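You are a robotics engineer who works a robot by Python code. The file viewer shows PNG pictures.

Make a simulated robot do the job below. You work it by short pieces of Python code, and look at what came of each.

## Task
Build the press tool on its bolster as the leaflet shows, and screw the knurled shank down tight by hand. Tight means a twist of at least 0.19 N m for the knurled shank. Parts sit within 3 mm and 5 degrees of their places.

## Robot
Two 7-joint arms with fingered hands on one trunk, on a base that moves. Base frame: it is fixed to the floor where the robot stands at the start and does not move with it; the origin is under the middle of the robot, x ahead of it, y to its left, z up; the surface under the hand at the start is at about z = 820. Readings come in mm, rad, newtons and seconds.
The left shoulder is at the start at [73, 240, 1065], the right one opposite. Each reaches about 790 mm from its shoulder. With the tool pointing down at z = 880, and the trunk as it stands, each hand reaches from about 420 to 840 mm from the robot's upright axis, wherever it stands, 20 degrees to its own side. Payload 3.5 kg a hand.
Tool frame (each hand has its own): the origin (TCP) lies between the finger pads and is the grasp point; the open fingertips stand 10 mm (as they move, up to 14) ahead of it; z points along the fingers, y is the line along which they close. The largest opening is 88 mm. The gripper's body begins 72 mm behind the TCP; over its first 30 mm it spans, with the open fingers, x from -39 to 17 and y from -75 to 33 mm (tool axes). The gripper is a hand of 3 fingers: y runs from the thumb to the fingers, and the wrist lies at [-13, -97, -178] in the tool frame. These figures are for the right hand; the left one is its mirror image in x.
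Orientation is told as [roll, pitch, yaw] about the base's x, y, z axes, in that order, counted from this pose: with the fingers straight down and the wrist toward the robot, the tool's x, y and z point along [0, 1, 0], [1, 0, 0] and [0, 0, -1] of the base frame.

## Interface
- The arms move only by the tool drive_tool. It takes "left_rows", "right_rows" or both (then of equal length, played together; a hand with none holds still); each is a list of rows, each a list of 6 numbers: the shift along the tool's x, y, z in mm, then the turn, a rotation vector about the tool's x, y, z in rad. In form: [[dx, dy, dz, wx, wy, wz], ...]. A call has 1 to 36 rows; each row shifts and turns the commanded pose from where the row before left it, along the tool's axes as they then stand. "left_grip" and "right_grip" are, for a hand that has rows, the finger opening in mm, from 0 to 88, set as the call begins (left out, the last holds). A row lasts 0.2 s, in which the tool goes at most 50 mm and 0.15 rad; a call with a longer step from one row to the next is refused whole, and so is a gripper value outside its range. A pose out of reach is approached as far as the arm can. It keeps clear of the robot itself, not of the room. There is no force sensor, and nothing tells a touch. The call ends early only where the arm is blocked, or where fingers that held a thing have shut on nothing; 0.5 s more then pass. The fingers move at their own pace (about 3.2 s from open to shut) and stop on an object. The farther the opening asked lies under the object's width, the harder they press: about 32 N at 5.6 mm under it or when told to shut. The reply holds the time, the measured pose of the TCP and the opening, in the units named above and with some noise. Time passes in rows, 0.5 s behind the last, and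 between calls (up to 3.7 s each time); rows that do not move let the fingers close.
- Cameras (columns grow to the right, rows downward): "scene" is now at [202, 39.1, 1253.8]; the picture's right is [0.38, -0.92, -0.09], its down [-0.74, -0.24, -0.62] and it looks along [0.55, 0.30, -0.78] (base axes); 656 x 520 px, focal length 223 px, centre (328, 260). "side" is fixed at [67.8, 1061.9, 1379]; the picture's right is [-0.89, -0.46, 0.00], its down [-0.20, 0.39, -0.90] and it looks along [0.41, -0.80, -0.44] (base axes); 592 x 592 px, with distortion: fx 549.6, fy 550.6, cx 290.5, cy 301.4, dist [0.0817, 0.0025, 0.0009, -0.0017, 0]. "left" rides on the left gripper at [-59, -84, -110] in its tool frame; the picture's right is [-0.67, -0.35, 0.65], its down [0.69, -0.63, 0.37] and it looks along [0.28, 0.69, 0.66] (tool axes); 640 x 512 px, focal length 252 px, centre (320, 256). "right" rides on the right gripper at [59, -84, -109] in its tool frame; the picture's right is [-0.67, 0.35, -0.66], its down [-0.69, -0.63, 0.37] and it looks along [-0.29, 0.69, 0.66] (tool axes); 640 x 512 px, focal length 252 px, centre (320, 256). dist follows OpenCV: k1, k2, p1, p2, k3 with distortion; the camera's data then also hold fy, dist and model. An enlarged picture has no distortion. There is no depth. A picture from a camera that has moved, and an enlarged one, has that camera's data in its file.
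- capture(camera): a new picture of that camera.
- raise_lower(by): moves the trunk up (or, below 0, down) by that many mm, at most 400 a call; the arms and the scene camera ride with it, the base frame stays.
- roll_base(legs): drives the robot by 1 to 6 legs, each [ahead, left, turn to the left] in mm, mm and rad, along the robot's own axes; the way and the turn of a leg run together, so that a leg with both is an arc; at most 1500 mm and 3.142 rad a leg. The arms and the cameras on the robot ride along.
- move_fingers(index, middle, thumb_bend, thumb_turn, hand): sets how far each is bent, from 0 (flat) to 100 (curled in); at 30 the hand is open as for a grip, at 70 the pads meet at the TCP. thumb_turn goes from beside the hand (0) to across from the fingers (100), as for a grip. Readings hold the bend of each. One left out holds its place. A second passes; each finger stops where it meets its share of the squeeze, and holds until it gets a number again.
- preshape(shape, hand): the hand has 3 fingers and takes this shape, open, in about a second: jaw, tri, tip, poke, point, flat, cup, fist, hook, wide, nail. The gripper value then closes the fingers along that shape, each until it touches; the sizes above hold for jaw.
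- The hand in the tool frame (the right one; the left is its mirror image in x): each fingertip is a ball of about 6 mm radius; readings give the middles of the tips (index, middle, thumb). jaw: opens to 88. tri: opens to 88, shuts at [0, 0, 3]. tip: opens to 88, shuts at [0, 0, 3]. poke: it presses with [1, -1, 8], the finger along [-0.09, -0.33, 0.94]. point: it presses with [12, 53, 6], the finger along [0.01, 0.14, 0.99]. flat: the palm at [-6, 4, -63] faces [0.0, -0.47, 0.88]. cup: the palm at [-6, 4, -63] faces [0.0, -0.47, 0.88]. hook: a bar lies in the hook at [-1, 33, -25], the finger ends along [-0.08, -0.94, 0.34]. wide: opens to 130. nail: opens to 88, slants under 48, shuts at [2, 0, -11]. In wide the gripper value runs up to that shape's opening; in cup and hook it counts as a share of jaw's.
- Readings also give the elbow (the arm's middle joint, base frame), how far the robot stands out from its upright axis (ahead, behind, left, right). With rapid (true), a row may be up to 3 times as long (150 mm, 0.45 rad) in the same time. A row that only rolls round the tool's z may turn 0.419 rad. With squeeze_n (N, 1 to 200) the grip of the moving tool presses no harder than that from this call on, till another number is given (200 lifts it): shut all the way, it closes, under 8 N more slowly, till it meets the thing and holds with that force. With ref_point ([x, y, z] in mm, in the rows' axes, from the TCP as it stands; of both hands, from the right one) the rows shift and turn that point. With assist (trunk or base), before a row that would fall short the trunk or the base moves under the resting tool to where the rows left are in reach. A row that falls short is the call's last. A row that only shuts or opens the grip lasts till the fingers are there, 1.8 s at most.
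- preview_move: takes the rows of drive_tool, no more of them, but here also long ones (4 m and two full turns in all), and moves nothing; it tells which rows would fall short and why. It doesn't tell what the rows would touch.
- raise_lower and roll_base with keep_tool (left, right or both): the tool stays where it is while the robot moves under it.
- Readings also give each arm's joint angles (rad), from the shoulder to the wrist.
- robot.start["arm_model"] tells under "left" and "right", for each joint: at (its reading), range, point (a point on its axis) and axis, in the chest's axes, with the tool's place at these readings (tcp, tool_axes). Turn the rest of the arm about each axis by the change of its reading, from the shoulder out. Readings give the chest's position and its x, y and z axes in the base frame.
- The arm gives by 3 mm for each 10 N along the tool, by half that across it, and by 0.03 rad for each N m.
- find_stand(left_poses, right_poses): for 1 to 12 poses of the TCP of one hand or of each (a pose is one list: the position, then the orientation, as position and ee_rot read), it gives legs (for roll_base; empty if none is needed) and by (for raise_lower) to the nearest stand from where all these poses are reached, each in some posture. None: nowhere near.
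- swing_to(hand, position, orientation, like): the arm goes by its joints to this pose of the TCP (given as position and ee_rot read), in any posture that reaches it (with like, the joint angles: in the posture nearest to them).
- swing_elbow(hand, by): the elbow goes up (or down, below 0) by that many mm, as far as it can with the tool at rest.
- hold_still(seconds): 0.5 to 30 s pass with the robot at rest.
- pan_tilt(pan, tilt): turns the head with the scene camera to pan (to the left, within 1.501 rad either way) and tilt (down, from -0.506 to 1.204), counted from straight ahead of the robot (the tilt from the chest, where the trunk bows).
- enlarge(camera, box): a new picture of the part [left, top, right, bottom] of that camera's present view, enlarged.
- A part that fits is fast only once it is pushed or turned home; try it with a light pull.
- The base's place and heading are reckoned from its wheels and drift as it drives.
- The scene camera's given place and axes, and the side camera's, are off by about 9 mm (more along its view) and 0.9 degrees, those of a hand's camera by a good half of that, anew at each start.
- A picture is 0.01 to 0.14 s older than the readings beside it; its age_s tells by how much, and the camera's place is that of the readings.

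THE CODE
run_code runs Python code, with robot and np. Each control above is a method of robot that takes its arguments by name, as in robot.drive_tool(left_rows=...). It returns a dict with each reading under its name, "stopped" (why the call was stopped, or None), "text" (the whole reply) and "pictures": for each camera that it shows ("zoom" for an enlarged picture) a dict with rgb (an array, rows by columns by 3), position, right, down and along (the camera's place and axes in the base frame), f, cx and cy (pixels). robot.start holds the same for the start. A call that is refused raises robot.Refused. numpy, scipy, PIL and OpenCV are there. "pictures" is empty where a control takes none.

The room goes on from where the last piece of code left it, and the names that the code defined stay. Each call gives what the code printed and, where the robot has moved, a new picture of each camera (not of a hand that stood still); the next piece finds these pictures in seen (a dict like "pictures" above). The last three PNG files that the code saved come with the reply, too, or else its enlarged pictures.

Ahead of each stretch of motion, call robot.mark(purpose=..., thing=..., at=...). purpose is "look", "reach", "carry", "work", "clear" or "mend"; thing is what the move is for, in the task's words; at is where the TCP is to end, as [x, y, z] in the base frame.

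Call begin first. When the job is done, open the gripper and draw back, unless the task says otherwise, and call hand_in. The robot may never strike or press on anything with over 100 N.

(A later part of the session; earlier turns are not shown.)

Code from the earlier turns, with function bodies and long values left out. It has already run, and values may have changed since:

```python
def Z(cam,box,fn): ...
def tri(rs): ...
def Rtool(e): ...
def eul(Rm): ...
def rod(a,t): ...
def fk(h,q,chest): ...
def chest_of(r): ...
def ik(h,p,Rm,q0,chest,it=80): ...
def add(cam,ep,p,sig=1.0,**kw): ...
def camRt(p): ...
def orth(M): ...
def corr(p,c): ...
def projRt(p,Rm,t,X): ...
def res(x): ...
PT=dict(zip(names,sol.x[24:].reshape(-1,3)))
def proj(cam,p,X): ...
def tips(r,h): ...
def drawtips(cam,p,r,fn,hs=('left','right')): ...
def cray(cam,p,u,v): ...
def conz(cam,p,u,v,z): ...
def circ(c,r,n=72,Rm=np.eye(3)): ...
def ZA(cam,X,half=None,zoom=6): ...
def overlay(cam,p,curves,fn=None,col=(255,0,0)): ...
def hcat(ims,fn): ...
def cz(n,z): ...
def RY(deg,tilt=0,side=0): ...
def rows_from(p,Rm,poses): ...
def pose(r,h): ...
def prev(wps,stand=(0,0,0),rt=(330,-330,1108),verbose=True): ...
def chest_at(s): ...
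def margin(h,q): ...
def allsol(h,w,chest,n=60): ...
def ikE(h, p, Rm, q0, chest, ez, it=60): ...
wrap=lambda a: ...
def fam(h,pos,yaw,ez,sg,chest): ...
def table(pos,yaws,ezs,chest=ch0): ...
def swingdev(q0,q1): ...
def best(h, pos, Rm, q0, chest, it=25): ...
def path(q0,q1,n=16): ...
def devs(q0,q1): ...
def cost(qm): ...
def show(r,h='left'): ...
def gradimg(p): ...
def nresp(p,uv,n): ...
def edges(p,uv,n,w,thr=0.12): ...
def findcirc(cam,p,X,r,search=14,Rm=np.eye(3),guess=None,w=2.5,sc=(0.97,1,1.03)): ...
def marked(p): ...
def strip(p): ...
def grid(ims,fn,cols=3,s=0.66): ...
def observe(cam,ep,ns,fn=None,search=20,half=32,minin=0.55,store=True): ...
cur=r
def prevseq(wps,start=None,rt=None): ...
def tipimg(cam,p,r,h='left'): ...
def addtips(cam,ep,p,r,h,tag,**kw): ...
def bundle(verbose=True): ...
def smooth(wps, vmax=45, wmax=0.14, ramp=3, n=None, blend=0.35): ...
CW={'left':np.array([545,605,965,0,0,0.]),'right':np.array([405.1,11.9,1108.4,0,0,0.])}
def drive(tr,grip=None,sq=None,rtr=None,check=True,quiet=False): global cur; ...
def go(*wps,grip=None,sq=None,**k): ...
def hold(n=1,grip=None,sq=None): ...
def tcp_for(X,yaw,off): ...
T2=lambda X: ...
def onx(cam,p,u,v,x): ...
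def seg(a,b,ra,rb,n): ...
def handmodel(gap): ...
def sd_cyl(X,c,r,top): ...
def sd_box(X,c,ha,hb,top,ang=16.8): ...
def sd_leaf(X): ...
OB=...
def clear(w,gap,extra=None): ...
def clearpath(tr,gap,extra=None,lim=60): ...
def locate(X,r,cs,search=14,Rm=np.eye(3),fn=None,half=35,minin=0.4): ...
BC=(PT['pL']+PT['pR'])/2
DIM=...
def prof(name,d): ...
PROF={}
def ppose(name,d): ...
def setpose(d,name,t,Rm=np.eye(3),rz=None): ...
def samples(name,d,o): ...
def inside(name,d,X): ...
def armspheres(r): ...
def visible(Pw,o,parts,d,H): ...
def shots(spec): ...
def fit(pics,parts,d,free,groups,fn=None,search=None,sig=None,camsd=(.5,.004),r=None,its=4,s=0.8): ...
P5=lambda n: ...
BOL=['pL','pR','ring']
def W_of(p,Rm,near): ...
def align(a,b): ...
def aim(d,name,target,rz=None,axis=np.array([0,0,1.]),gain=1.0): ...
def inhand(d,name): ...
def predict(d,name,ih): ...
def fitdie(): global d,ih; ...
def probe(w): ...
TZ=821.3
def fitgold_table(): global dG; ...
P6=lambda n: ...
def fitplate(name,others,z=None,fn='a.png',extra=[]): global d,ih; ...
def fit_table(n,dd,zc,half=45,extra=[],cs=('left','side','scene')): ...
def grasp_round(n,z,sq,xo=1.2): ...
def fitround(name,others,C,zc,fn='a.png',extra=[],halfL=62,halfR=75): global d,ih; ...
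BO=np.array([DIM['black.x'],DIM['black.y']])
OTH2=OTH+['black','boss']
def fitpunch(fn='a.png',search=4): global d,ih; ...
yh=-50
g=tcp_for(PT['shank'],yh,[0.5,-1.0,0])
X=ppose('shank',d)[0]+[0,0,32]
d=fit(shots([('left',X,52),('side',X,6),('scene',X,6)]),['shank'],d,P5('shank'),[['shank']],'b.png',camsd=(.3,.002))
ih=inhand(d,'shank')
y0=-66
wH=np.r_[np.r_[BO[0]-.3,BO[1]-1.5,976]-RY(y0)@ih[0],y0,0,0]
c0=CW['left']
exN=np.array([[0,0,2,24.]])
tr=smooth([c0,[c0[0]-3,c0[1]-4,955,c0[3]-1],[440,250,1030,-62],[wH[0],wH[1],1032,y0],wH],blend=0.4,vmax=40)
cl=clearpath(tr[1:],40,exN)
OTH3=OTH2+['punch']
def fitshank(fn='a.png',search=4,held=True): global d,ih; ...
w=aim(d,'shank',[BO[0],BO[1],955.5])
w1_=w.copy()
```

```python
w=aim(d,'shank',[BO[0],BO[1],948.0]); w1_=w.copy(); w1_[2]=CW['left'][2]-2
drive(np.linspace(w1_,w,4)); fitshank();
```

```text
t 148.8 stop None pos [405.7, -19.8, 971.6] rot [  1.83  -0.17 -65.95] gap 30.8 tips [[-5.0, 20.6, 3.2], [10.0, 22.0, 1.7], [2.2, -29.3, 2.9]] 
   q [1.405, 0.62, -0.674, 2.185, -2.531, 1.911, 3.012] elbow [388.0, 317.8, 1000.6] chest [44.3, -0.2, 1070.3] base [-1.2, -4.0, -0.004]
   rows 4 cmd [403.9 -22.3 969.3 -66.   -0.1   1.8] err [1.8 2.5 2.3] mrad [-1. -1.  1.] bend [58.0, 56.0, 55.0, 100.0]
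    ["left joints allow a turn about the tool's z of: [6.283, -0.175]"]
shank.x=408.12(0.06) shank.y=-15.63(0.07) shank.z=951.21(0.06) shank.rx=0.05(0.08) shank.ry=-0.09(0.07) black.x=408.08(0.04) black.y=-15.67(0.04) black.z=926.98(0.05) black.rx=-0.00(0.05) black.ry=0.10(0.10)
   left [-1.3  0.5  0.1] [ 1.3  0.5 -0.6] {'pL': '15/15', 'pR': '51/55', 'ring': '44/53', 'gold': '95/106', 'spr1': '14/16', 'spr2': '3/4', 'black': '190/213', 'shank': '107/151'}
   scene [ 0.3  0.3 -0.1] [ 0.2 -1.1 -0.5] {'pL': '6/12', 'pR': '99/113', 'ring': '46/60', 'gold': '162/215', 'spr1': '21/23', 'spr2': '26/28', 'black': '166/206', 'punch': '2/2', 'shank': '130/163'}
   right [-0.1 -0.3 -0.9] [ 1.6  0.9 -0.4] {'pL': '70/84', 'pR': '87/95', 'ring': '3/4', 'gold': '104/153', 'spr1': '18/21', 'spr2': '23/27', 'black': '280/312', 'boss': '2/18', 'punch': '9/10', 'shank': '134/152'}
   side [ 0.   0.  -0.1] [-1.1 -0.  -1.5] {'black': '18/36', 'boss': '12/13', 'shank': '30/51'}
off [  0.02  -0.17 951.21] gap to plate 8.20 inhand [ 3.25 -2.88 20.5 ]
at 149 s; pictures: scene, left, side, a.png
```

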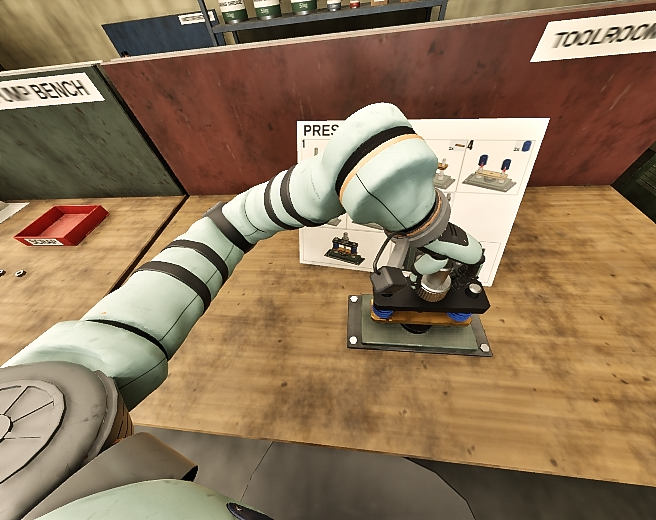

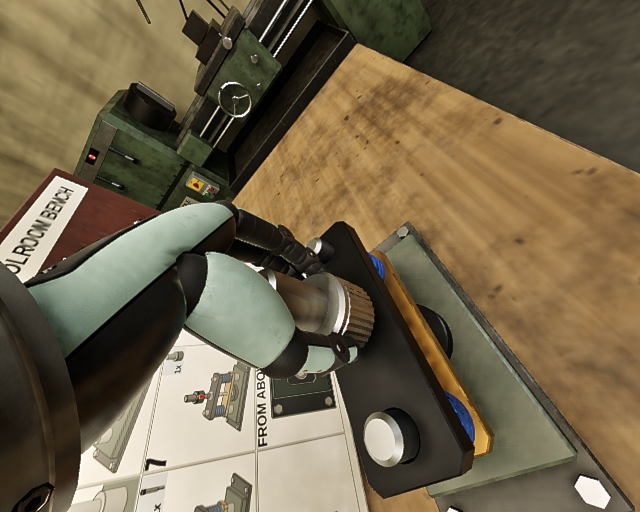

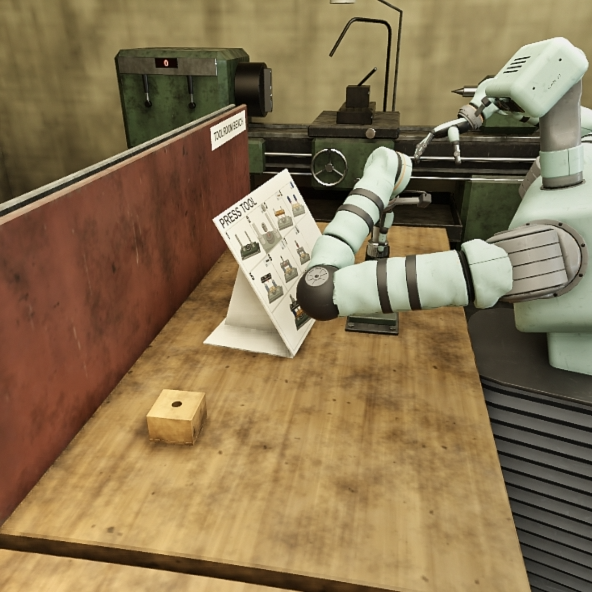

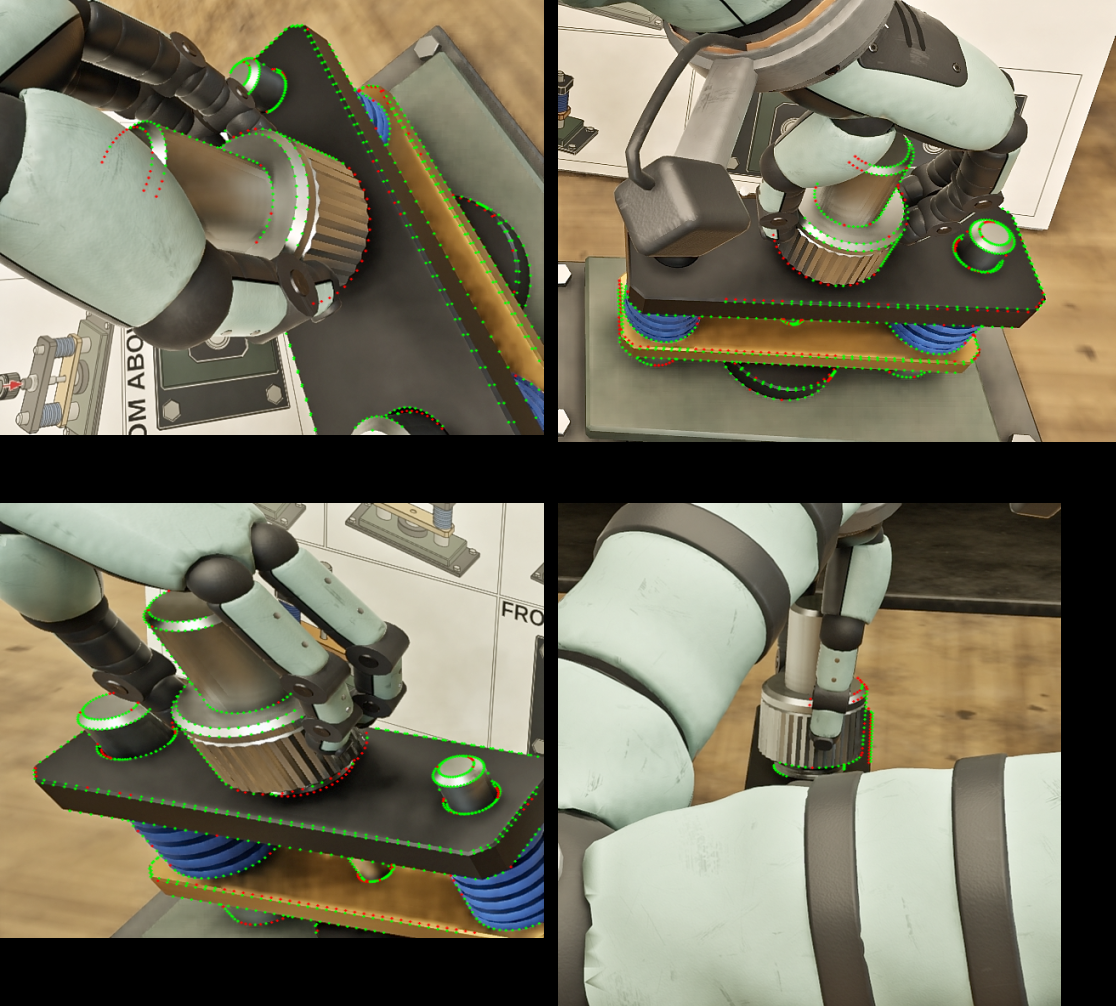

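```python
off=ih[0].copy(); AX=np.array([408.1,-15.6])
def arc(y1,dz,A1=None,off1=None,ts1=None,step=0.145,ramp=2,blend=45):
    c=CW['left']; A0=c[:3]+RY(*c[3:])@off; tot=abs(np.radians(y1-c[3])); N=1
    while True:
        k=np.arange(N); v=np.minimum(1,np.minimum(k+1,N-k)/(ramp+0.5))
        if v.sum()*step>=tot: break
        N+=1
    out=[]
    for s in np.cumsum(v)/v.sum():
        y=c[3]+(y1-c[3])*s; b=min(1,abs(y-c[3])/min(blend,abs(y1-c[3]))); A=A0.copy(); A[2]+=dz*s
        if A1 is not None: A[:2]=A0[:2]*(1-b)+np.array(A1)*b
        o=off if off1 is None else off*(1-b)+np.array(off1)*b; ts=c[4:] if ts1 is None else c[4:]*(1-b)+np.array(ts1)*b
        out.append(np.r_[A-RY(y,*ts)@o,y,ts])
    return np.array(out)
robot.mark(purpose='work',thing='knurled shank',at=[AX[0],AX[1],968])
tr=arc(-246,-0.5,A1=AX-[0.3,1.0]); print(len(tr),clearpath(tr,44))
drive(tr); fitshank();
```

```text
24 {'pL': 15.5, 'pR': 15.3}
t 154.1 stop None pos [409.6, -10.8, 970.4] rot [  1.95  -0.11 113.85] gap 31.0 tips [[-5.0, 20.6, 3.2], [10.0, 22.0, 1.7], [1.0, -28.2, 2.6]] 
   q [2.262, 0.394, -1.637, 1.457, -1.859, 2.501, -0.719] elbow [373.8, 173.5, 1207.9] chest [42.3, -2.8, 1070.1] base [-1.2, -4.0, -0.004]
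   rows 24 cmd [ 410.2  -12.4  968.8 -246.    -0.1    1.8] err [-0.6  1.6  1.6] mrad [-1.  3. -3.] bend [58.0, 56.0, 55.0, 100.0]
    ["left joints allow a turn about the tool's z of: [3.142, -3.316]"]
shank.x=408.49(0.06) shank.y=-15.38(0.06) shank.z=950.19(0.05) shank.rx=-0.03(0.07) shank.ry=0.11(0.06) black.x=408.36(0.04) black.y=-15.43(0.04) black.z=926.94(0.04) black.rx=-0.05(0.04) black.ry=0.31(0.09)
   left [ 0.8 -0.   0.8] [-2.7  0.1 -4. ] {'pL': '52/56', 'pR': '5/6', 'ring': '44/53', 'gold': '79/107', 'spr1': '3/4', 'spr2': '10/16', 'black': '177/211', 'shank': '106/152'}
   scene [ 0.4  0.2 -0.2] [-0.2 -1.1 -1.3] {'pL': '96/114', 'pR': '100/112', 'ring': '49/60', 'gold': '164/224', 'spr1': '24/24', 'spr2': '29/31', 'black': '256/369', 'punch': '2/3', 'shank': '138/169'}
   right [-0.2 -0.2 -0.4] [ 1.3  0.2 -2.7] {'pL': '52/61', 'pR': '85/95', 'ring': '3/4', 'gold': '122/159', 'spr1': '18/21', 'spr2': '25/28', 'black': '267/307', 'boss': '2/17', 'punch': '10/12', 'shank': '189/220'}
   side [ 0.4 -0.2 -0.1] [-0.5 -0.4 -0.3] {'pL': '77/84', 'ring': '65/79', 'gold': '141/191', 'spr2': '31/48', 'black': '177/267', 'boss': '11/26', 'shank': '54/101'}
off [  0.39   0.09 950.19] gap to plate 7.22 inhand [ 2.18 -3.78 20.28]
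at 154 s; pictures: scene, left, side, a.png
```

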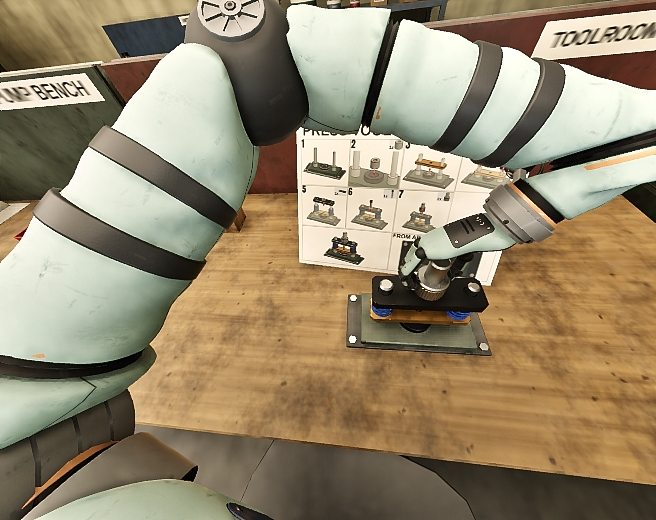

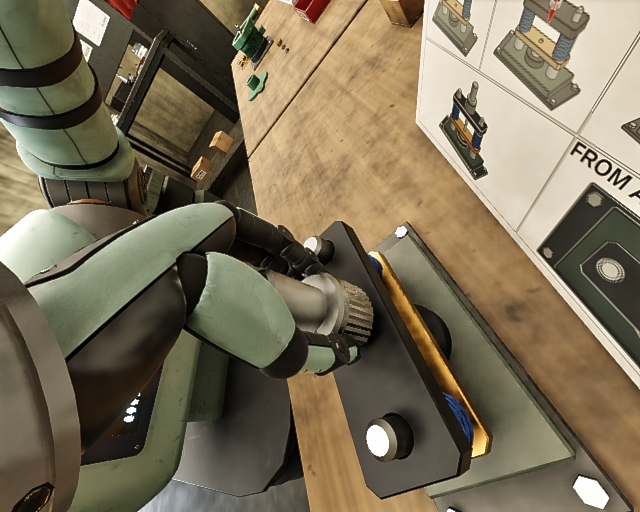

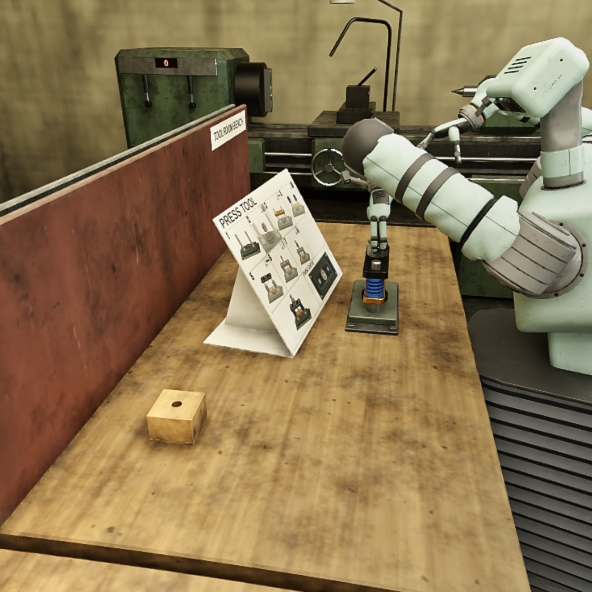

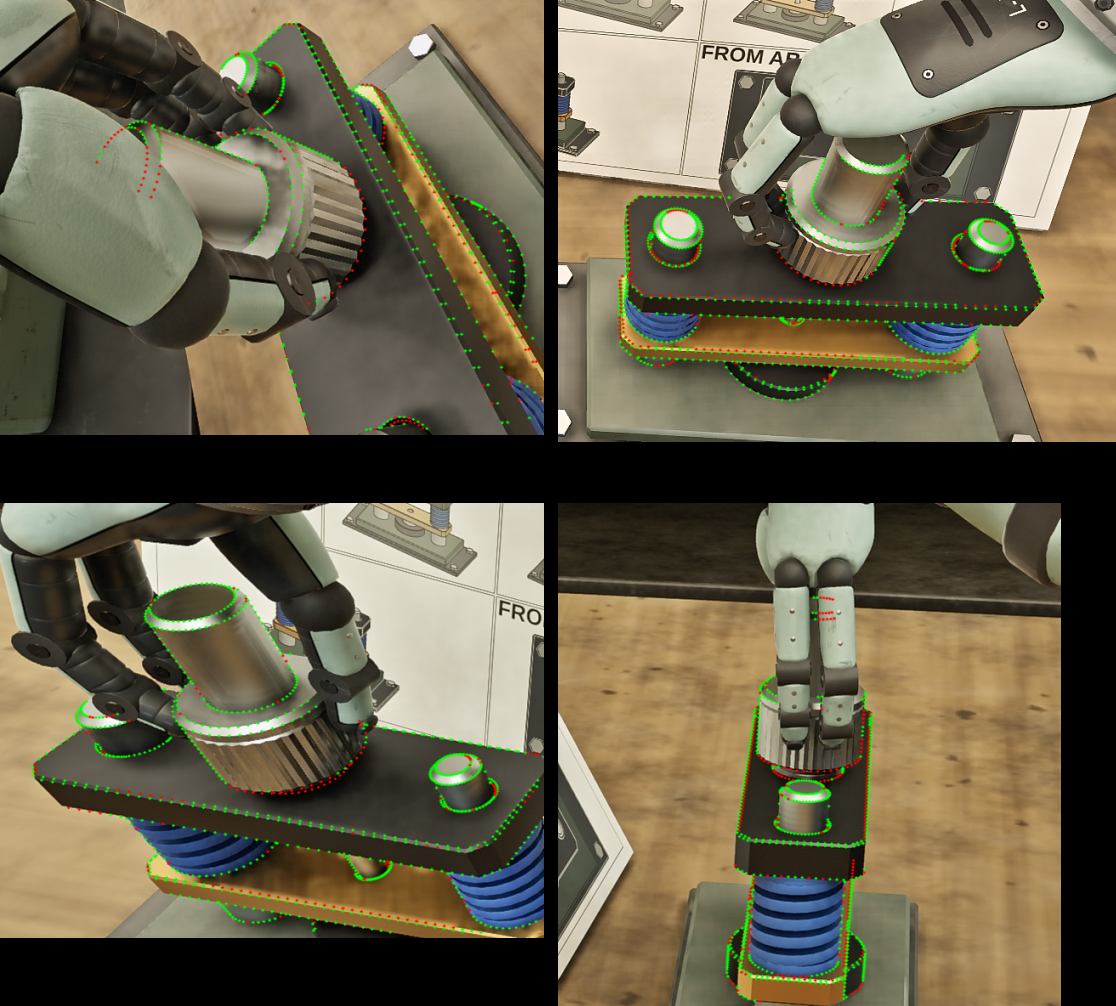

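```python
tr=arc(-412,-0.2,A1=AX-[0.2,1.0],off1=[2.7,-3.3,20.5]); print(len(tr),clearpath(tr,44))
drive(tr); fitshank();
```

```text
22 {'pL': 14.9, 'pR': 15.9}
t 158.9 stop None pos [408.0, -19.5, 970.8] rot [  1.89  -0.17 -52.02] gap 30.9 tips [[-5.9, 19.9, 2.9], [8.4, 21.3, 4.5], [-1.4, -28.4, 2.9]] 
   q [2.159, 0.956, -1.529, 2.25, -2.094, 1.065, -2.395] elbow [355.8, 343.7, 1216.2] chest [45.0, -2.7, 1071.0] base [-1.2, -4.0, -0.004]
   rows 22 cmd [ 407.3  -21.2  968.6 -412.    -0.1    1.8] err [0.7 1.7 2.2] mrad [-0. -2. -0.] bend [58.0, 57.0, 55.0, 100.0]
    ["left joints allow a turn about the tool's z of: [0.349, -6.109]"]
shank.x=408.37(0.06) shank.y=-15.40(0.06) shank.z=949.31(0.05) shank.rx=0.03(0.07) shank.ry=-0.00(0.07) black.x=408.38(0.04) black.y=-15.37(0.04) black.z=926.88(0.04) black.rx=0.03(0.04) black.ry=0.15(0.09)
   left [-1.   1.1  0.6] [-0.1  1.6 -2.7] {'pL': '10/10', 'pR': '93/100', 'ring': '50/57', 'gold': '116/125', 'spr1': '20/20', 'spr2': '8/8', 'black': '189/224', 'shank': '113/153'}
   scene [0.7 0.  0.1] [-1.  -1.9 -0.7] {'pL': '94/114', 'pR': '100/112', 'ring': '48/56', 'gold': '111/143', 'spr1': '23/23', 'spr2': '28/29', 'black': '210/305', 'shank': '74/101'}
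   right [ 0.  -0.4 -0.1] [ 2.5 -0.2 -0.9] {'pL': '53/68', 'pR': '88/95', 'ring': '3/4', 'gold': '119/155', 'spr1': '19/21', 'spr2': '26/28', 'black': '271/304', 'boss': '3/13', 'punch': '9/11', 'shank': '173/200'}
   side [ 0.5 -0.2 -0. ] [-0.4 -0.4  0.3] {'pL': '73/84', 'ring': '66/79', 'gold': '144/191', 'spr2': '31/48', 'black': '182/267', 'boss': '10/24', 'shank': '131/167'}
off [  0.27   0.07 949.31] gap to plate 6.39 inhand [ 2.11 -3.07 21.57]
at 159 s; pictures: scene, left, side, a.png
```

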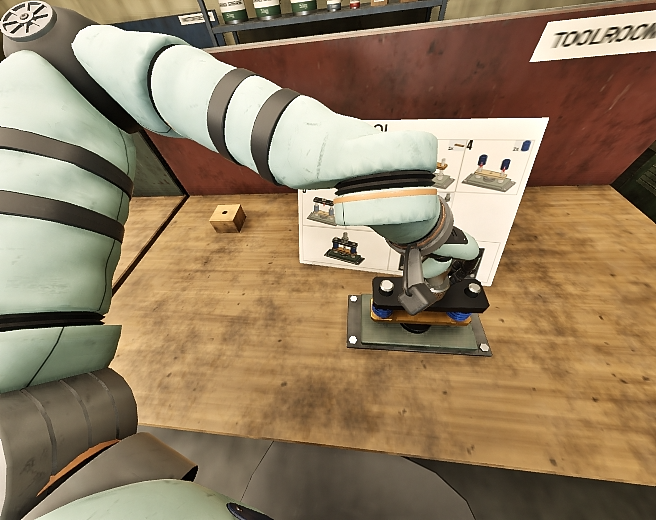

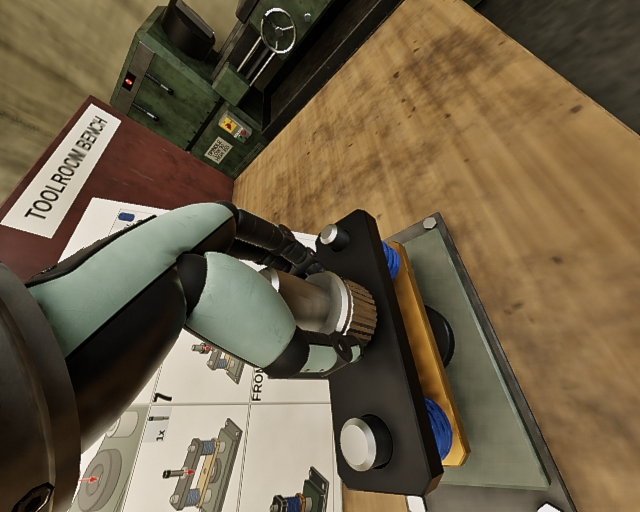

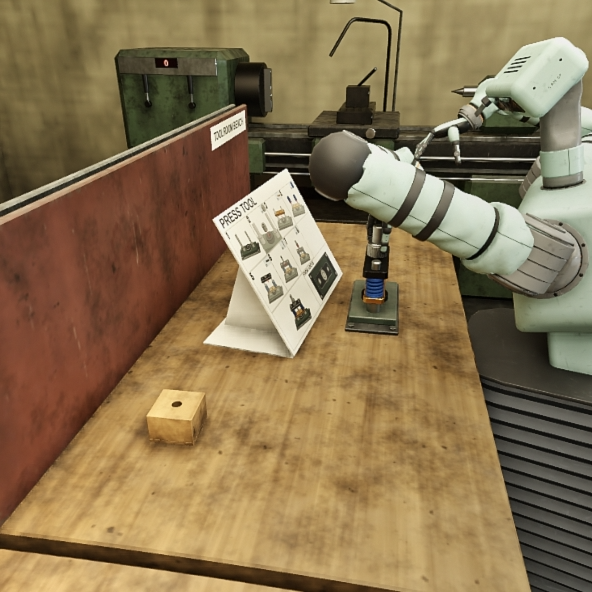

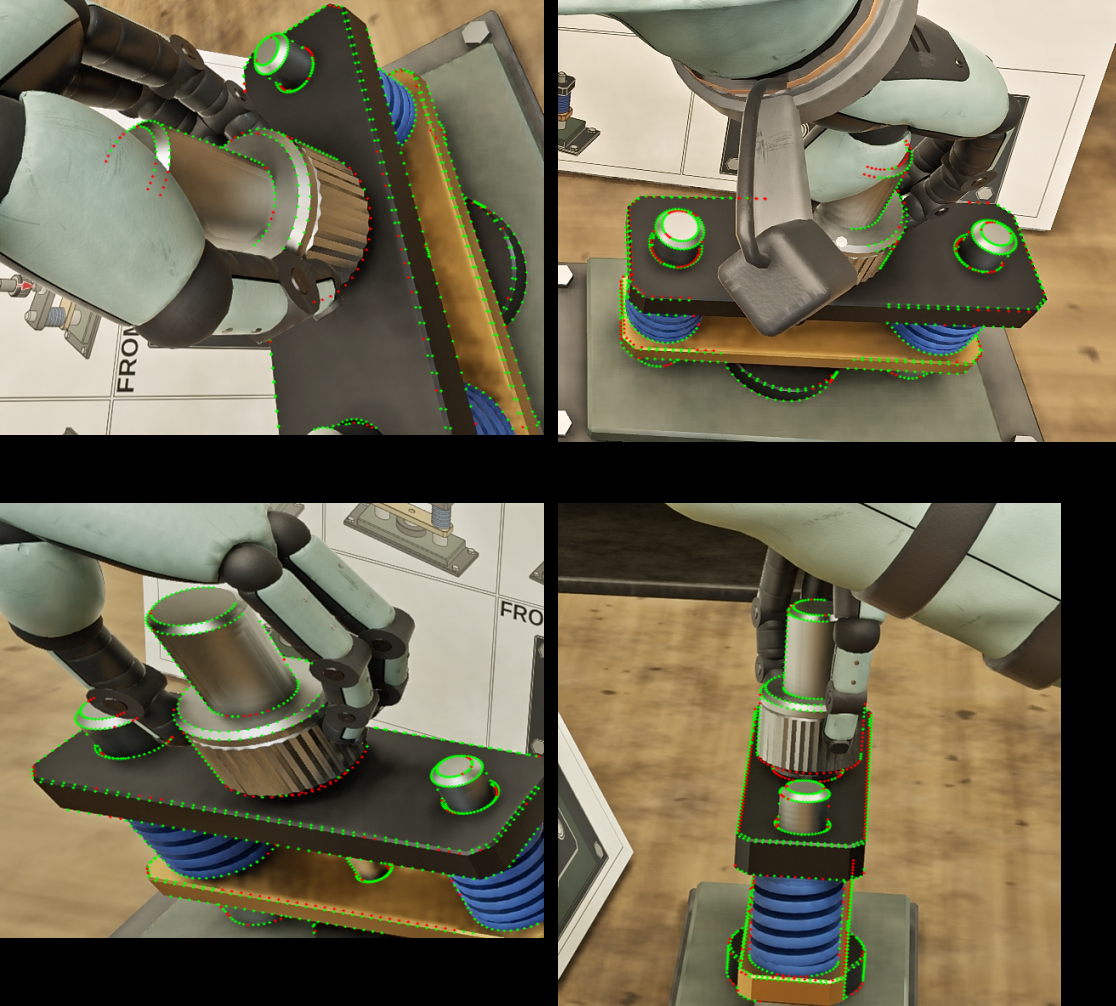

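```python
def roll(y1,dz=0,step=0.27,ramp=3,start=None):
    c=CW['left'] if start is None else start; tot=abs(np.radians(y1-c[3])); N=1
    while True:
        k=np.arange(N); v=np.minimum(1,np.minimum(k+1,N-k)/(ramp+0.5))
        if v.sum()*step>=tot: break
        N+=1
    return np.array([c+np.array([0,0,dz,y1-c[3],0,0])*s for s in np.cumsum(v)/v.sum()])
_rf=rows_from
def rows_from(p,Rm,poses): return [[0.0 if abs(a)<1e-9 else a for a in r] for r in _rf(p,Rm,poses)]
robot.mark(purpose='work',thing='knurled shank (fresh grip for the next turn)',at=[AX[0],AX[1],972])
hold(1,grip=60)
c=CW['left']; wc=np.array([AX[0]-0.1,AX[1]-1.0,971.5,c[3]+14,0,0])
tr=np.vstack([c+(wc-c)*0.42,wc,roll(-70,step=0.33,ramp=2,start=wc)]); print(len(tr),clearpath(tr,60))
drive(tr); fitshank(held=False);
```

```text
t 160.3 stop None pos [408.6, -19.7, 967.4] rot [  1.83  -0.34 -52.08] gap 61.2 tips [[-5.2, 36.0, 3.4], [8.5, 36.6, 3.9], [-0.3, -37.0, 2.8]] 
   q [2.157, 0.956, -1.532, 2.251, -2.101, 1.065, -2.389] elbow [352.2, 343.0, 1214.9] chest [44.6, -1.3, 1070.0] base [-1.2, -4.0, -0.004]
   rows 1 cmd [ 407.3  -21.2  968.6 -412.    -0.1    1.8] err [ 1.3  1.5 -1.2] mrad [-3. -3. -1.] bend [43.0, 43.0, 42.0, 99.0]
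    ["left joints allow a turn about the tool's z of: [0.349, -6.109]"]
21 {'pL': 11.7, 'pR': 11.9}
t 164.9 stop None pos [409.0, -14.9, 971.1] rot [ -0.17   0.   -69.56] gap 60.9 tips [[-5.2, 36.0, 3.4], [8.5, 36.6, 3.9], [-0.3, -37.0, 2.8]] 
   q [1.365, 0.62, -0.623, 2.154, -2.466, 1.902, 2.913] elbow [382.7, 320.0, 992.1] chest [44.6, -1.4, 1070.2] base [-1.2, -4.0, -0.004]
   rows 21 cmd [408.  -16.6 971.5 -70.    0.    0. ] err [ 1.   1.7 -0.4] mrad [-1.  3.  8.] bend [42.0, 43.0, 42.0, 99.0]
    ["left joints allow a turn about the tool's z of: [6.283, -0.175]"]
shank.x=408.40(0.06) shank.y=-15.38(0.05) shank.z=949.39(0.06) shank.rx=0.09(0.07) shank.ry=-0.09(0.07) black.x=408.38(0.04) black.y=-15.41(0.04) black.z=927.02(0.05) black.rx=0.12(0.05) black.ry=0.09(0.10)
   left [-1.1  0.8  0.6] [-0.6  2.  -2.5] {'pL': '33/34', 'pR': '45/48', 'ring': '43/51', 'gold': '92/106', 'spr1': '11/11', 'spr2': '1/2', 'black': '184/197', 'shank': '158/236'}
   scene [ 0.5  0.2 -0. ] [-0.5 -1.7 -0.9] {'pL': '27/35', 'pR': '94/108', 'ring': '52/60', 'gold': '167/224', 'spr1': '23/23', 'spr2': '29/31', 'black': '216/304', 'punch': '1/3', 'shank': '212/274'}
   right [ 0.2 -0.4 -0.4] [ 2.5 -0.1 -0.5] {'pL': '71/77', 'pR': '89/95', 'ring': '3/4', 'gold': '122/159', 'spr1': '19/21', 'spr2': '24/28', 'black': '280/318', 'boss': '2/13', 'punch': '9/11', 'shank': '145/171'}
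   side [ 0.2 -0.1 -0. ] [-0.5 -0.2 -0.8] {'pL': '76/81', 'black': '27/51', 'boss': '11/26', 'shank': '51/75'}
off [  0.29   0.09 949.39] gap to plate 6.34 inhand [-0.66  0.24 21.71]
at 165 s; pictures: scene, left, side, a.png
```

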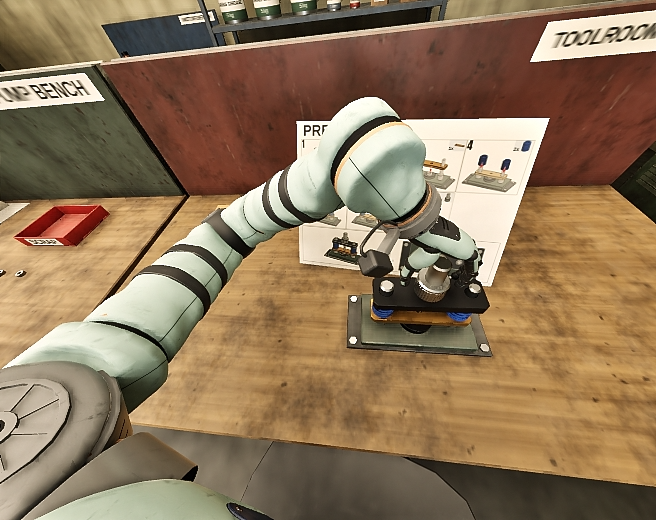

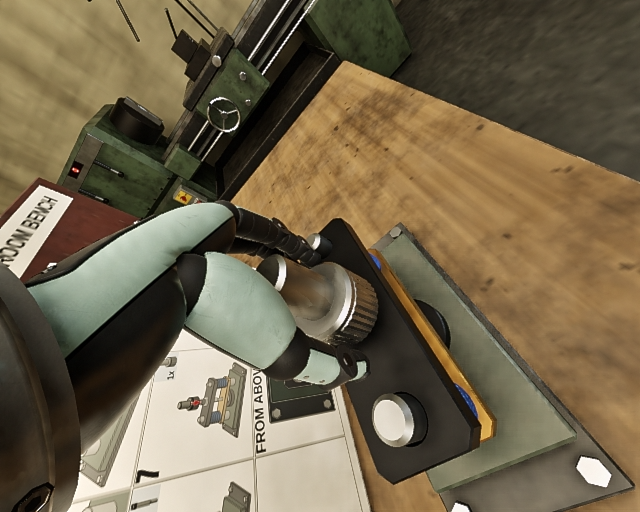

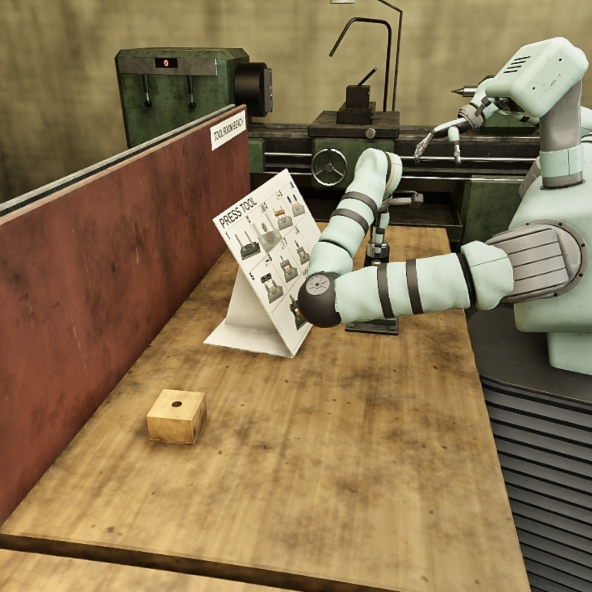

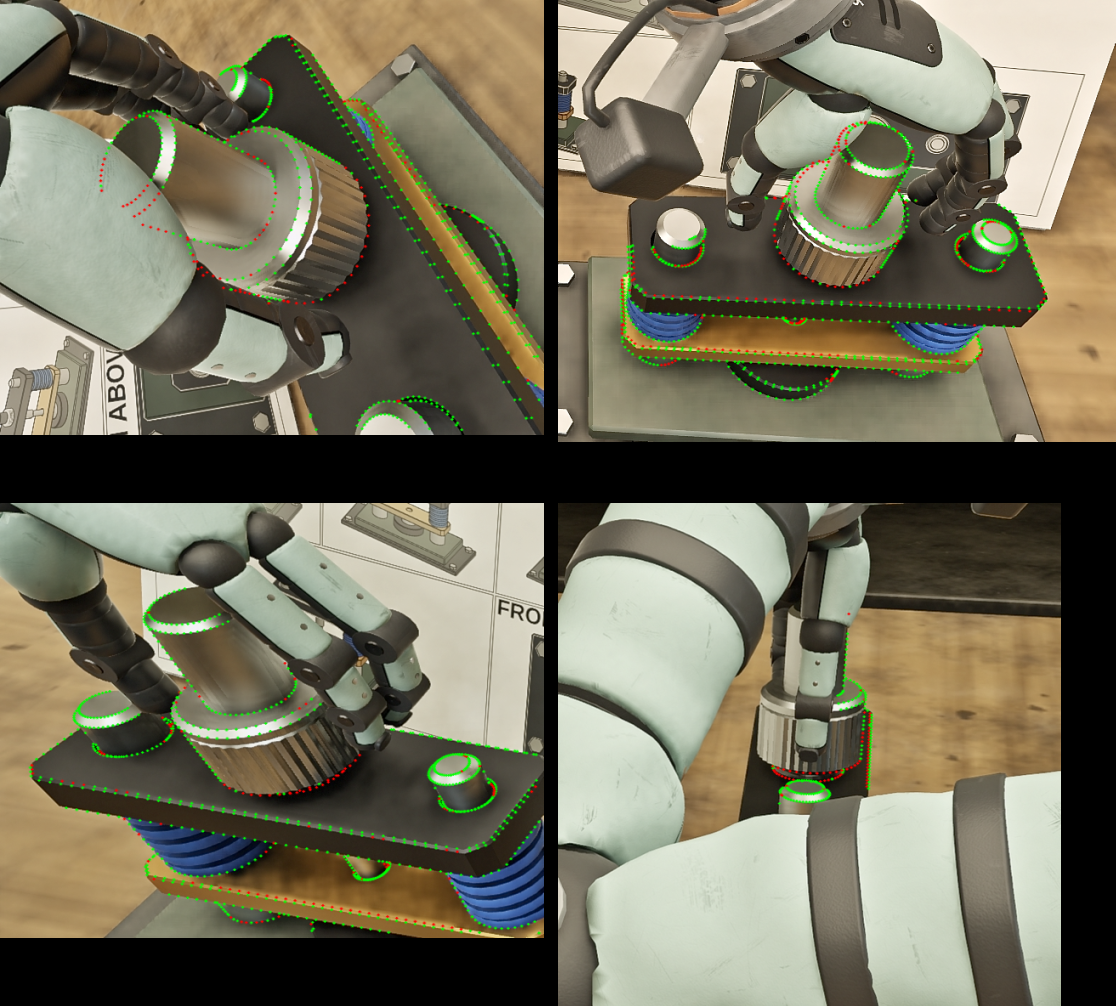

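```python
def stroke(y1,sq,step=0.22):
    robot.mark(purpose='work',thing='knurled shank',at=[AX[0],AX[1],float(CW['left'][2]-2)])
    if sq: hold(1,grip=0,sq=sq)
    dz=(y1-CW['left'][3])/360*2.2
    try: drive(roll(y1,dz,step=step,ramp=2))
    except robot.Refused as e:
        print('refused',e); c=CW['left']; parts=[]; n=max(1,round(abs(y1-c[3])/115))
        for i in range(n):
            a=c+np.array([0,0,dz/n,-8,0,0]); b=np.linspace(a,a+np.array([0,0,0,(y1-CW['left'][3])/n+8,0,0]),11); parts.append(b); c=b[-1]
        drive(np.vstack(parts))
stroke(-412,15); fitshank();
Z('scene',[318,228,372,270],'b.png');
```

```text
t 166.8 stop None pos [409.4, -14.9, 970.7] rot [ -0.06  -0.11 -69.96] gap 34.8 tips [[-5.4, 24.7, 3.5], [10.1, 22.9, 4.1], [-0.2, -25.3, 2.5]] 
   q [1.361, 0.621, -0.623, 2.152, -2.463, 1.901, 2.908] elbow [383.0, 321.4, 992.9] chest [44.3, -3.1, 1070.6] base [-1.2, -4.0, -0.004]
   rows 1 cmd [408.  -16.6 971.5 -70.    0.    0. ] err [ 1.4  1.7 -0.8] mrad [-2.  0.  1.] bend [52.0, 54.0, 54.0, 100.0]
    ["left joints allow a turn about the tool's z of: [6.283, -0.175]"]
t 173.1 stop None pos [408.8, -15.0, 968.5] rot [  0.17   0.11 -52.02] gap 35.0 tips [[-5.0, 24.5, 3.4], [9.8, 22.7, 3.3], [-0.5, -25.7, 2.7]] 
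   q [2.145, 0.983, -1.525, 2.251, -2.063, 1.042, -2.412] elbow [351.3, 346.8, 1210.6] chest [44.8, -0.6, 1068.8] base [-1.2, -4.0, -0.004]
   rows 29 cmd [ 408.   -16.6  969.4 -412.     0.     0. ] err [ 0.8  1.6 -0.9] mrad [ 3. -1. -0.] bend [53.0, 55.0, 55.0, 100.0]
    ["left joints allow a turn about the tool's z of: [0.349, -6.109]"]
shank.x=408.44(0.06) shank.y=-15.42(0.06) shank.z=947.39(0.05) shank.rx=0.09(0.06) shank.ry=-0.03(0.06) black.x=408.44(0.04) black.y=-15.48(0.04) black.z=926.89(0.04) black.rx=0.03(0.04) black.ry=0.18(0.08)
   left [-0.8  0.2  0.7] [-1.   0.5 -2.7] {'pL': '9/9', 'pR': '92/99', 'ring': '48/55', 'gold': '109/115', 'spr1': '19/19', 'spr2': '6/7', 'black': '191/221', 'shank': '136/180'}
   scene [0.6 0.2 0.3] [-1.  -1.5 -1.1] {'pL': '58/73', 'pR': '100/112', 'ring': '49/60', 'gold': '137/177', 'spr1': '22/23', 'spr2': '28/28', 'black': '200/276', 'shank': '104/130'}
   right [-0.  -0.5 -0.1] [ 2.3 -0.  -0.8] {'pL': '51/67', 'pR': '85/95', 'ring': '3/6', 'gold': '131/172', 'spr1': '23/23', 'spr2': '25/28', 'black': '268/307', 'boss': '1/1', 'punch': '5/11', 'shank': '178/211'}
   side [ 0.4 -0.1 -0.2] [-0.5 -0.3  0.1] {'pL': '81/87', 'ring': '60/79', 'gold': '151/206', 'spr2': '31/48', 'black': '171/266', 'boss': '4/16', 'shank': '121/166'}
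off [  0.34   0.05 947.39] gap to plate 4.47 inhand [-0.6   0.15 21.11]
at 173 s; pictures: scene, left, side, a.png, b.png
```

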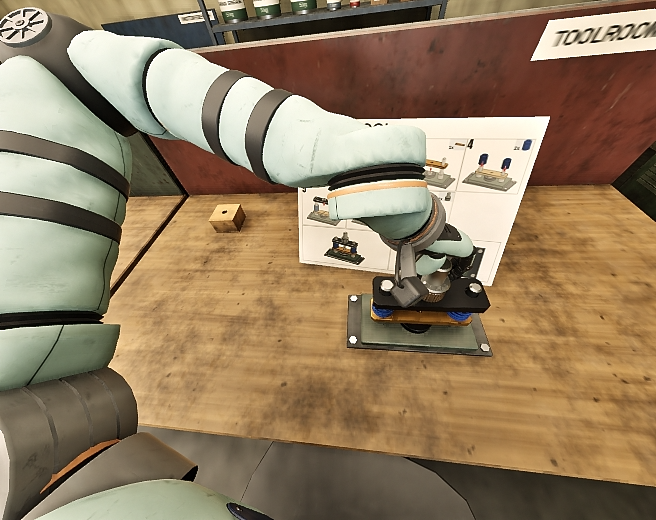

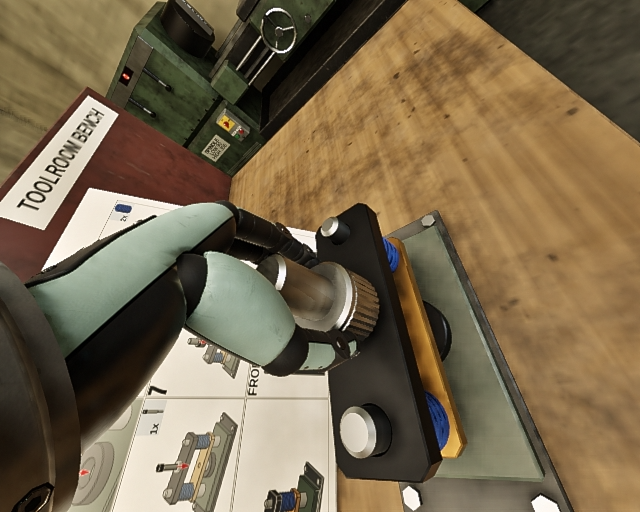

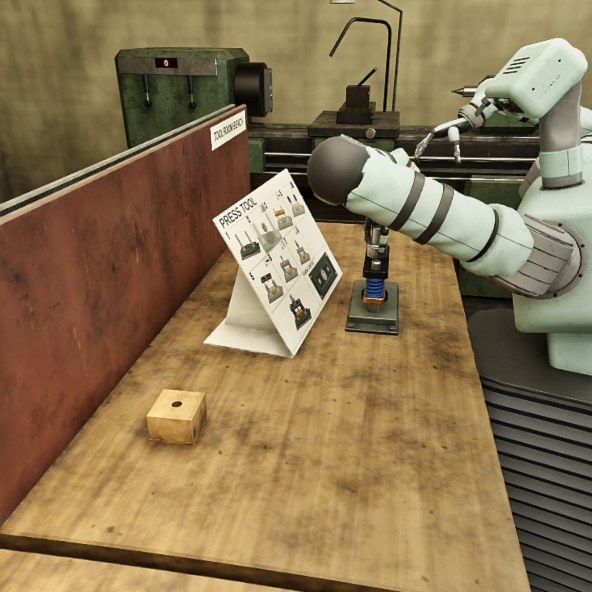

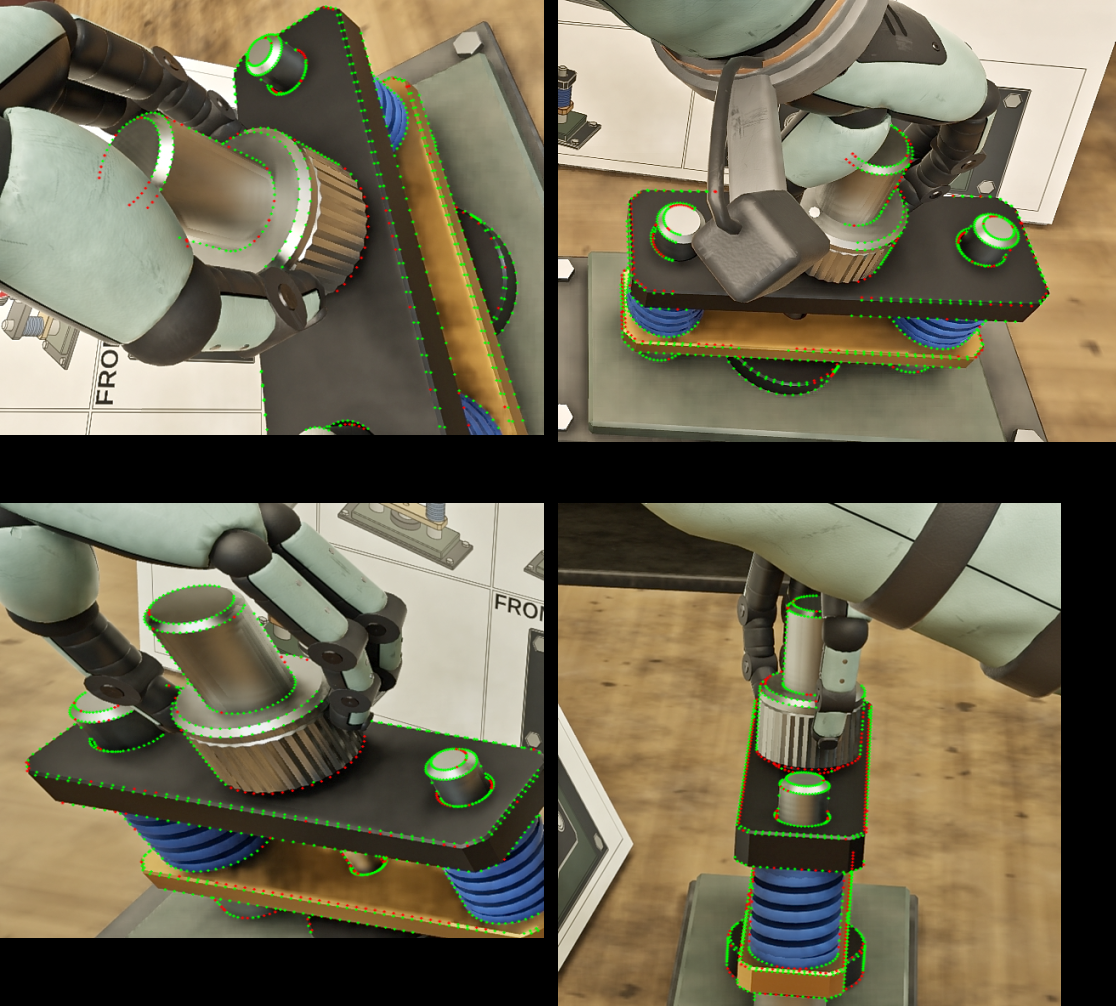

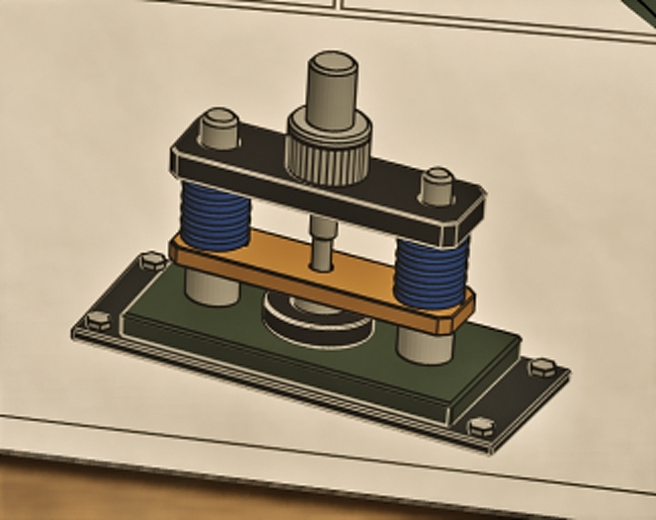

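```python
gapf=lambda: d['shank.z']-d['black.z']-16.03
def rewind(y1=-70):
    robot.mark(purpose='work',thing='knurled shank (fresh grip for the next turn)',at=CW['left'][:3].tolist())
    hold(1,grip=58); drive(roll(y1,d['shank.z']+22.1-CW['left'][2],step=0.33,ramp=2))
g0=gapf(); rewind()
stroke(-241,15); fitshank(fn='b.png'); print('advance',g0-gapf())
if g0-gapf()>0.8:
    g0=gapf(); stroke(-412,None); fitshank(); print('advance',g0-gapf())
```

```text
t 174.5 stop None pos [408.3, -13.7, 967.7] rot [  0.23   0.11 -51.85] gap 58.9 tips [[-4.2, 35.4, 2.5], [9.8, 35.2, 3.0], [-0.4, -36.0, 3.0]] 
   q [2.145, 0.984, -1.525, 2.251, -2.061, 1.042, -2.41] elbow [351.3, 346.8, 1210.6] chest [44.9, -0.3, 1068.8] base [-1.2, -4.0, -0.004]
   rows 1 cmd [ 408.   -16.6  969.4 -412.     0.     0. ] err [ 0.3  2.9 -1.7] mrad [ 4. -2.  3.] bend [43.0, 43.0, 44.0, 99.0]
    ["left joints allow a turn about the tool's z of: [0.349, -6.109]"]
t 178.9 stop None pos [410.1, -12.8, 968.5] rot [  0.    -0.34 -69.73] gap 58.8 tips [[-4.2, 35.4, 2.5], [9.1, 35.1, 3.3], [-0.4, -36.0, 3.0]] 
   q [1.353, 0.621, -0.627, 2.154, -2.468, 1.89, 2.909] elbow [380.1, 322.6, 987.7] chest [44.6, -2.0, 1069.9] base [-1.2, -4.0, -0.004]
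   rows 20 cmd [408.  -16.6 969.5 -70.    0.    0. ] err [ 2.1  3.8 -1. ] mrad [-6. -2.  5.] bend [43.0, 43.0, 44.0, 99.0]
    ["left joints allow a turn about the tool's z of: [6.283, -0.175]"]
t 180.5 stop None pos [410.4, -12.9, 968.0] rot [ -0.11  -0.34 -69.96] gap 36.4 tips [[-5.1, 25.0, 2.7], [9.0, 22.8, 4.1], [0.2, -25.0, 1.9]] 
   q [1.353, 0.621, -0.627, 2.154, -2.466, 1.89, 2.906] elbow [379.1, 326.0, 991.0] chest [45.0, -2.0, 1069.8] base [-1.2, -4.0, -0.004]
   rows 1 cmd [408.  -16.6 969.5 -70.    0.    0. ] err [ 2.4  3.7 -1.5] mrad [-6. -0.  1.] bend [52.0, 55.0, 53.0, 100.0]
    ["left joints allow a turn about the tool's z of: [6.283, -0.175]"]
t 184.1 stop None pos [406.7, -15.4, 965.4] rot [  0.46  -0.52 119.18] gap 35.5 tips [[-3.6, 23.6, 3.0], [9.3, 22.7, 3.3], [0.8, -26.4, 2.0]] 
   q [2.244, 0.377, -1.63, 1.436, -1.829, 2.492, -0.609] elbow [377.3, 170.8, 1206.3] chest [43.5, -1.7, 1069.8] base [-1.2, -4.0, -0.004]
   rows 16 cmd [ 408.   -16.6  968.4 -241.     0.     0. ] err [-1.3  1.2 -3. ] mrad [ 4. 11.  3.] bend [54.0, 55.0, 55.0, 100.0]
    ["left joints allow a turn about the tool's z of: [3.316, -3.142]"]
shank.x=408.36(0.06) shank.y=-15.33(0.06) shank.z=946.49(0.05) shank.rx=-0.04(0.07) shank.ry=0.05(0.07) black.x=408.32(0.04) black.y=-15.32(0.04) black.z=926.93(0.04) black.rx=-0.00(0.04) black.ry=0.12(0.09)
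   left [ 0.6 -2.2  0.9] [-4.1 -0.8 -3.9] {'pL': '86/93', 'ring': '43/53', 'gold': '89/116', 'spr1': '4/5', 'spr2': '14/17', 'black': '172/196', 'shank': '138/185'}
   scene [0.6 0.2 0.2] [-0.7 -1.3 -1. ] {'pL': '97/114', 'pR': '99/112', 'ring': '49/60', 'gold': '159/224', 'spr1': '23/24', 'spr2': '28/29', 'black': '248/361', 'punch': '2/3', 'shank': '80/103'}
   right [0.5 0.1 1. ] [ 1.2  1.2 -0.6] {'pL': '18/29', 'pR': '86/94', 'ring': '6/10', 'gold': '140/182', 'spr1': '24/26', 'spr2': '27/28', 'black': '275/308', 'punch': '10/11', 'shank': '192/222'}
   side [ 0.3 -0.1 -0.2] [-0.5 -0.2  0.1] {'pL': '83/89', 'ring': '64/80', 'gold': '145/205', 'spr2': '32/48', 'black': '164/249', 'boss': '4/14', 'shank': '90/148'}
off [  0.25   0.13 946.49] gap to plate 3.53 inhand [-1.63 -0.92 18.89]
advance 0.9442555770688159
t 187.7 stop None pos [410.6, -14.4, 966.0] rot [ -0.06   0.23 -52.02] gap 35.4 tips [[-5.1, 24.2, 3.0], [8.6, 21.9, 3.0], [-0.7, -25.9, 2.0]] 
   q [2.143, 0.981, -1.541, 2.248, -2.063, 1.025, -2.405] elbow [352.2, 350.7, 1212.8] chest [43.3, -1.0, 1070.4] base [-1.2, -4.0, -0.004]
   rows 16 cmd [ 408.   -16.6  967.4 -412.     0.     0. ] err [ 2.6  2.2 -1.4] mrad [ 3.  3. -0.] bend [53.0, 55.0, 55.0, 100.0]
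    ["left joints allow a turn about the tool's z of: [0.349, -6.109]"]
shank.x=408.41(0.05) shank.y=-15.37(0.06) shank.z=945.58(0.05) shank.rx=0.04(0.06) shank.ry=-0.06(0.06) black.x=408.37(0.04) black.y=-15.39(0.04) black.z=926.93(0.04) black.rx=0.04(0.04) black.ry=0.16(0.08)
   left [-0.2  0.4  0.2] [-1.6  1.9 -2.1] {'pL': '10/10', 'pR': '88/97', 'ring': '46/55', 'gold': '106/115', 'spr1': '19/19', 'spr2': '6/6', 'black': '200/225', 'shank': '136/192'}
   scene [ 0.8 -0.   0.3] [-1.1 -1.8 -1. ] {'pL': '51/67', 'pR': '98/112', 'ring': '53/60', 'gold': '145/189', 'spr1': '23/23', 'spr2': '28/28', 'black': '194/279', 'shank': '101/140'}
   right [0.5 0.2 0.9] [ 1.5  1.5 -0. ] {'pL': '58/69', 'pR': '88/95', 'ring': '4/6', 'gold': '136/173', 'spr1': '21/24', 'spr2': '24/28', 'black': '274/314', 'punch': '9/11', 'shank': '198/233'}
   side [ 0.4 -0.1 -0.3] [-0.5 -0.3  0.1] {'pL': '78/85', 'ring': '62/80', 'gold': '158/206', 'spr2': '31/48', 'black': '171/260', 'boss': '5/8', 'shank': '130/164'}
off [  0.3    0.1  945.58] gap to plate 2.63 inhand [-2.3  -0.51 20.42]
advance 0.9010907064899811
at 188 s; pictures: scene, side, b.png, a.png
```

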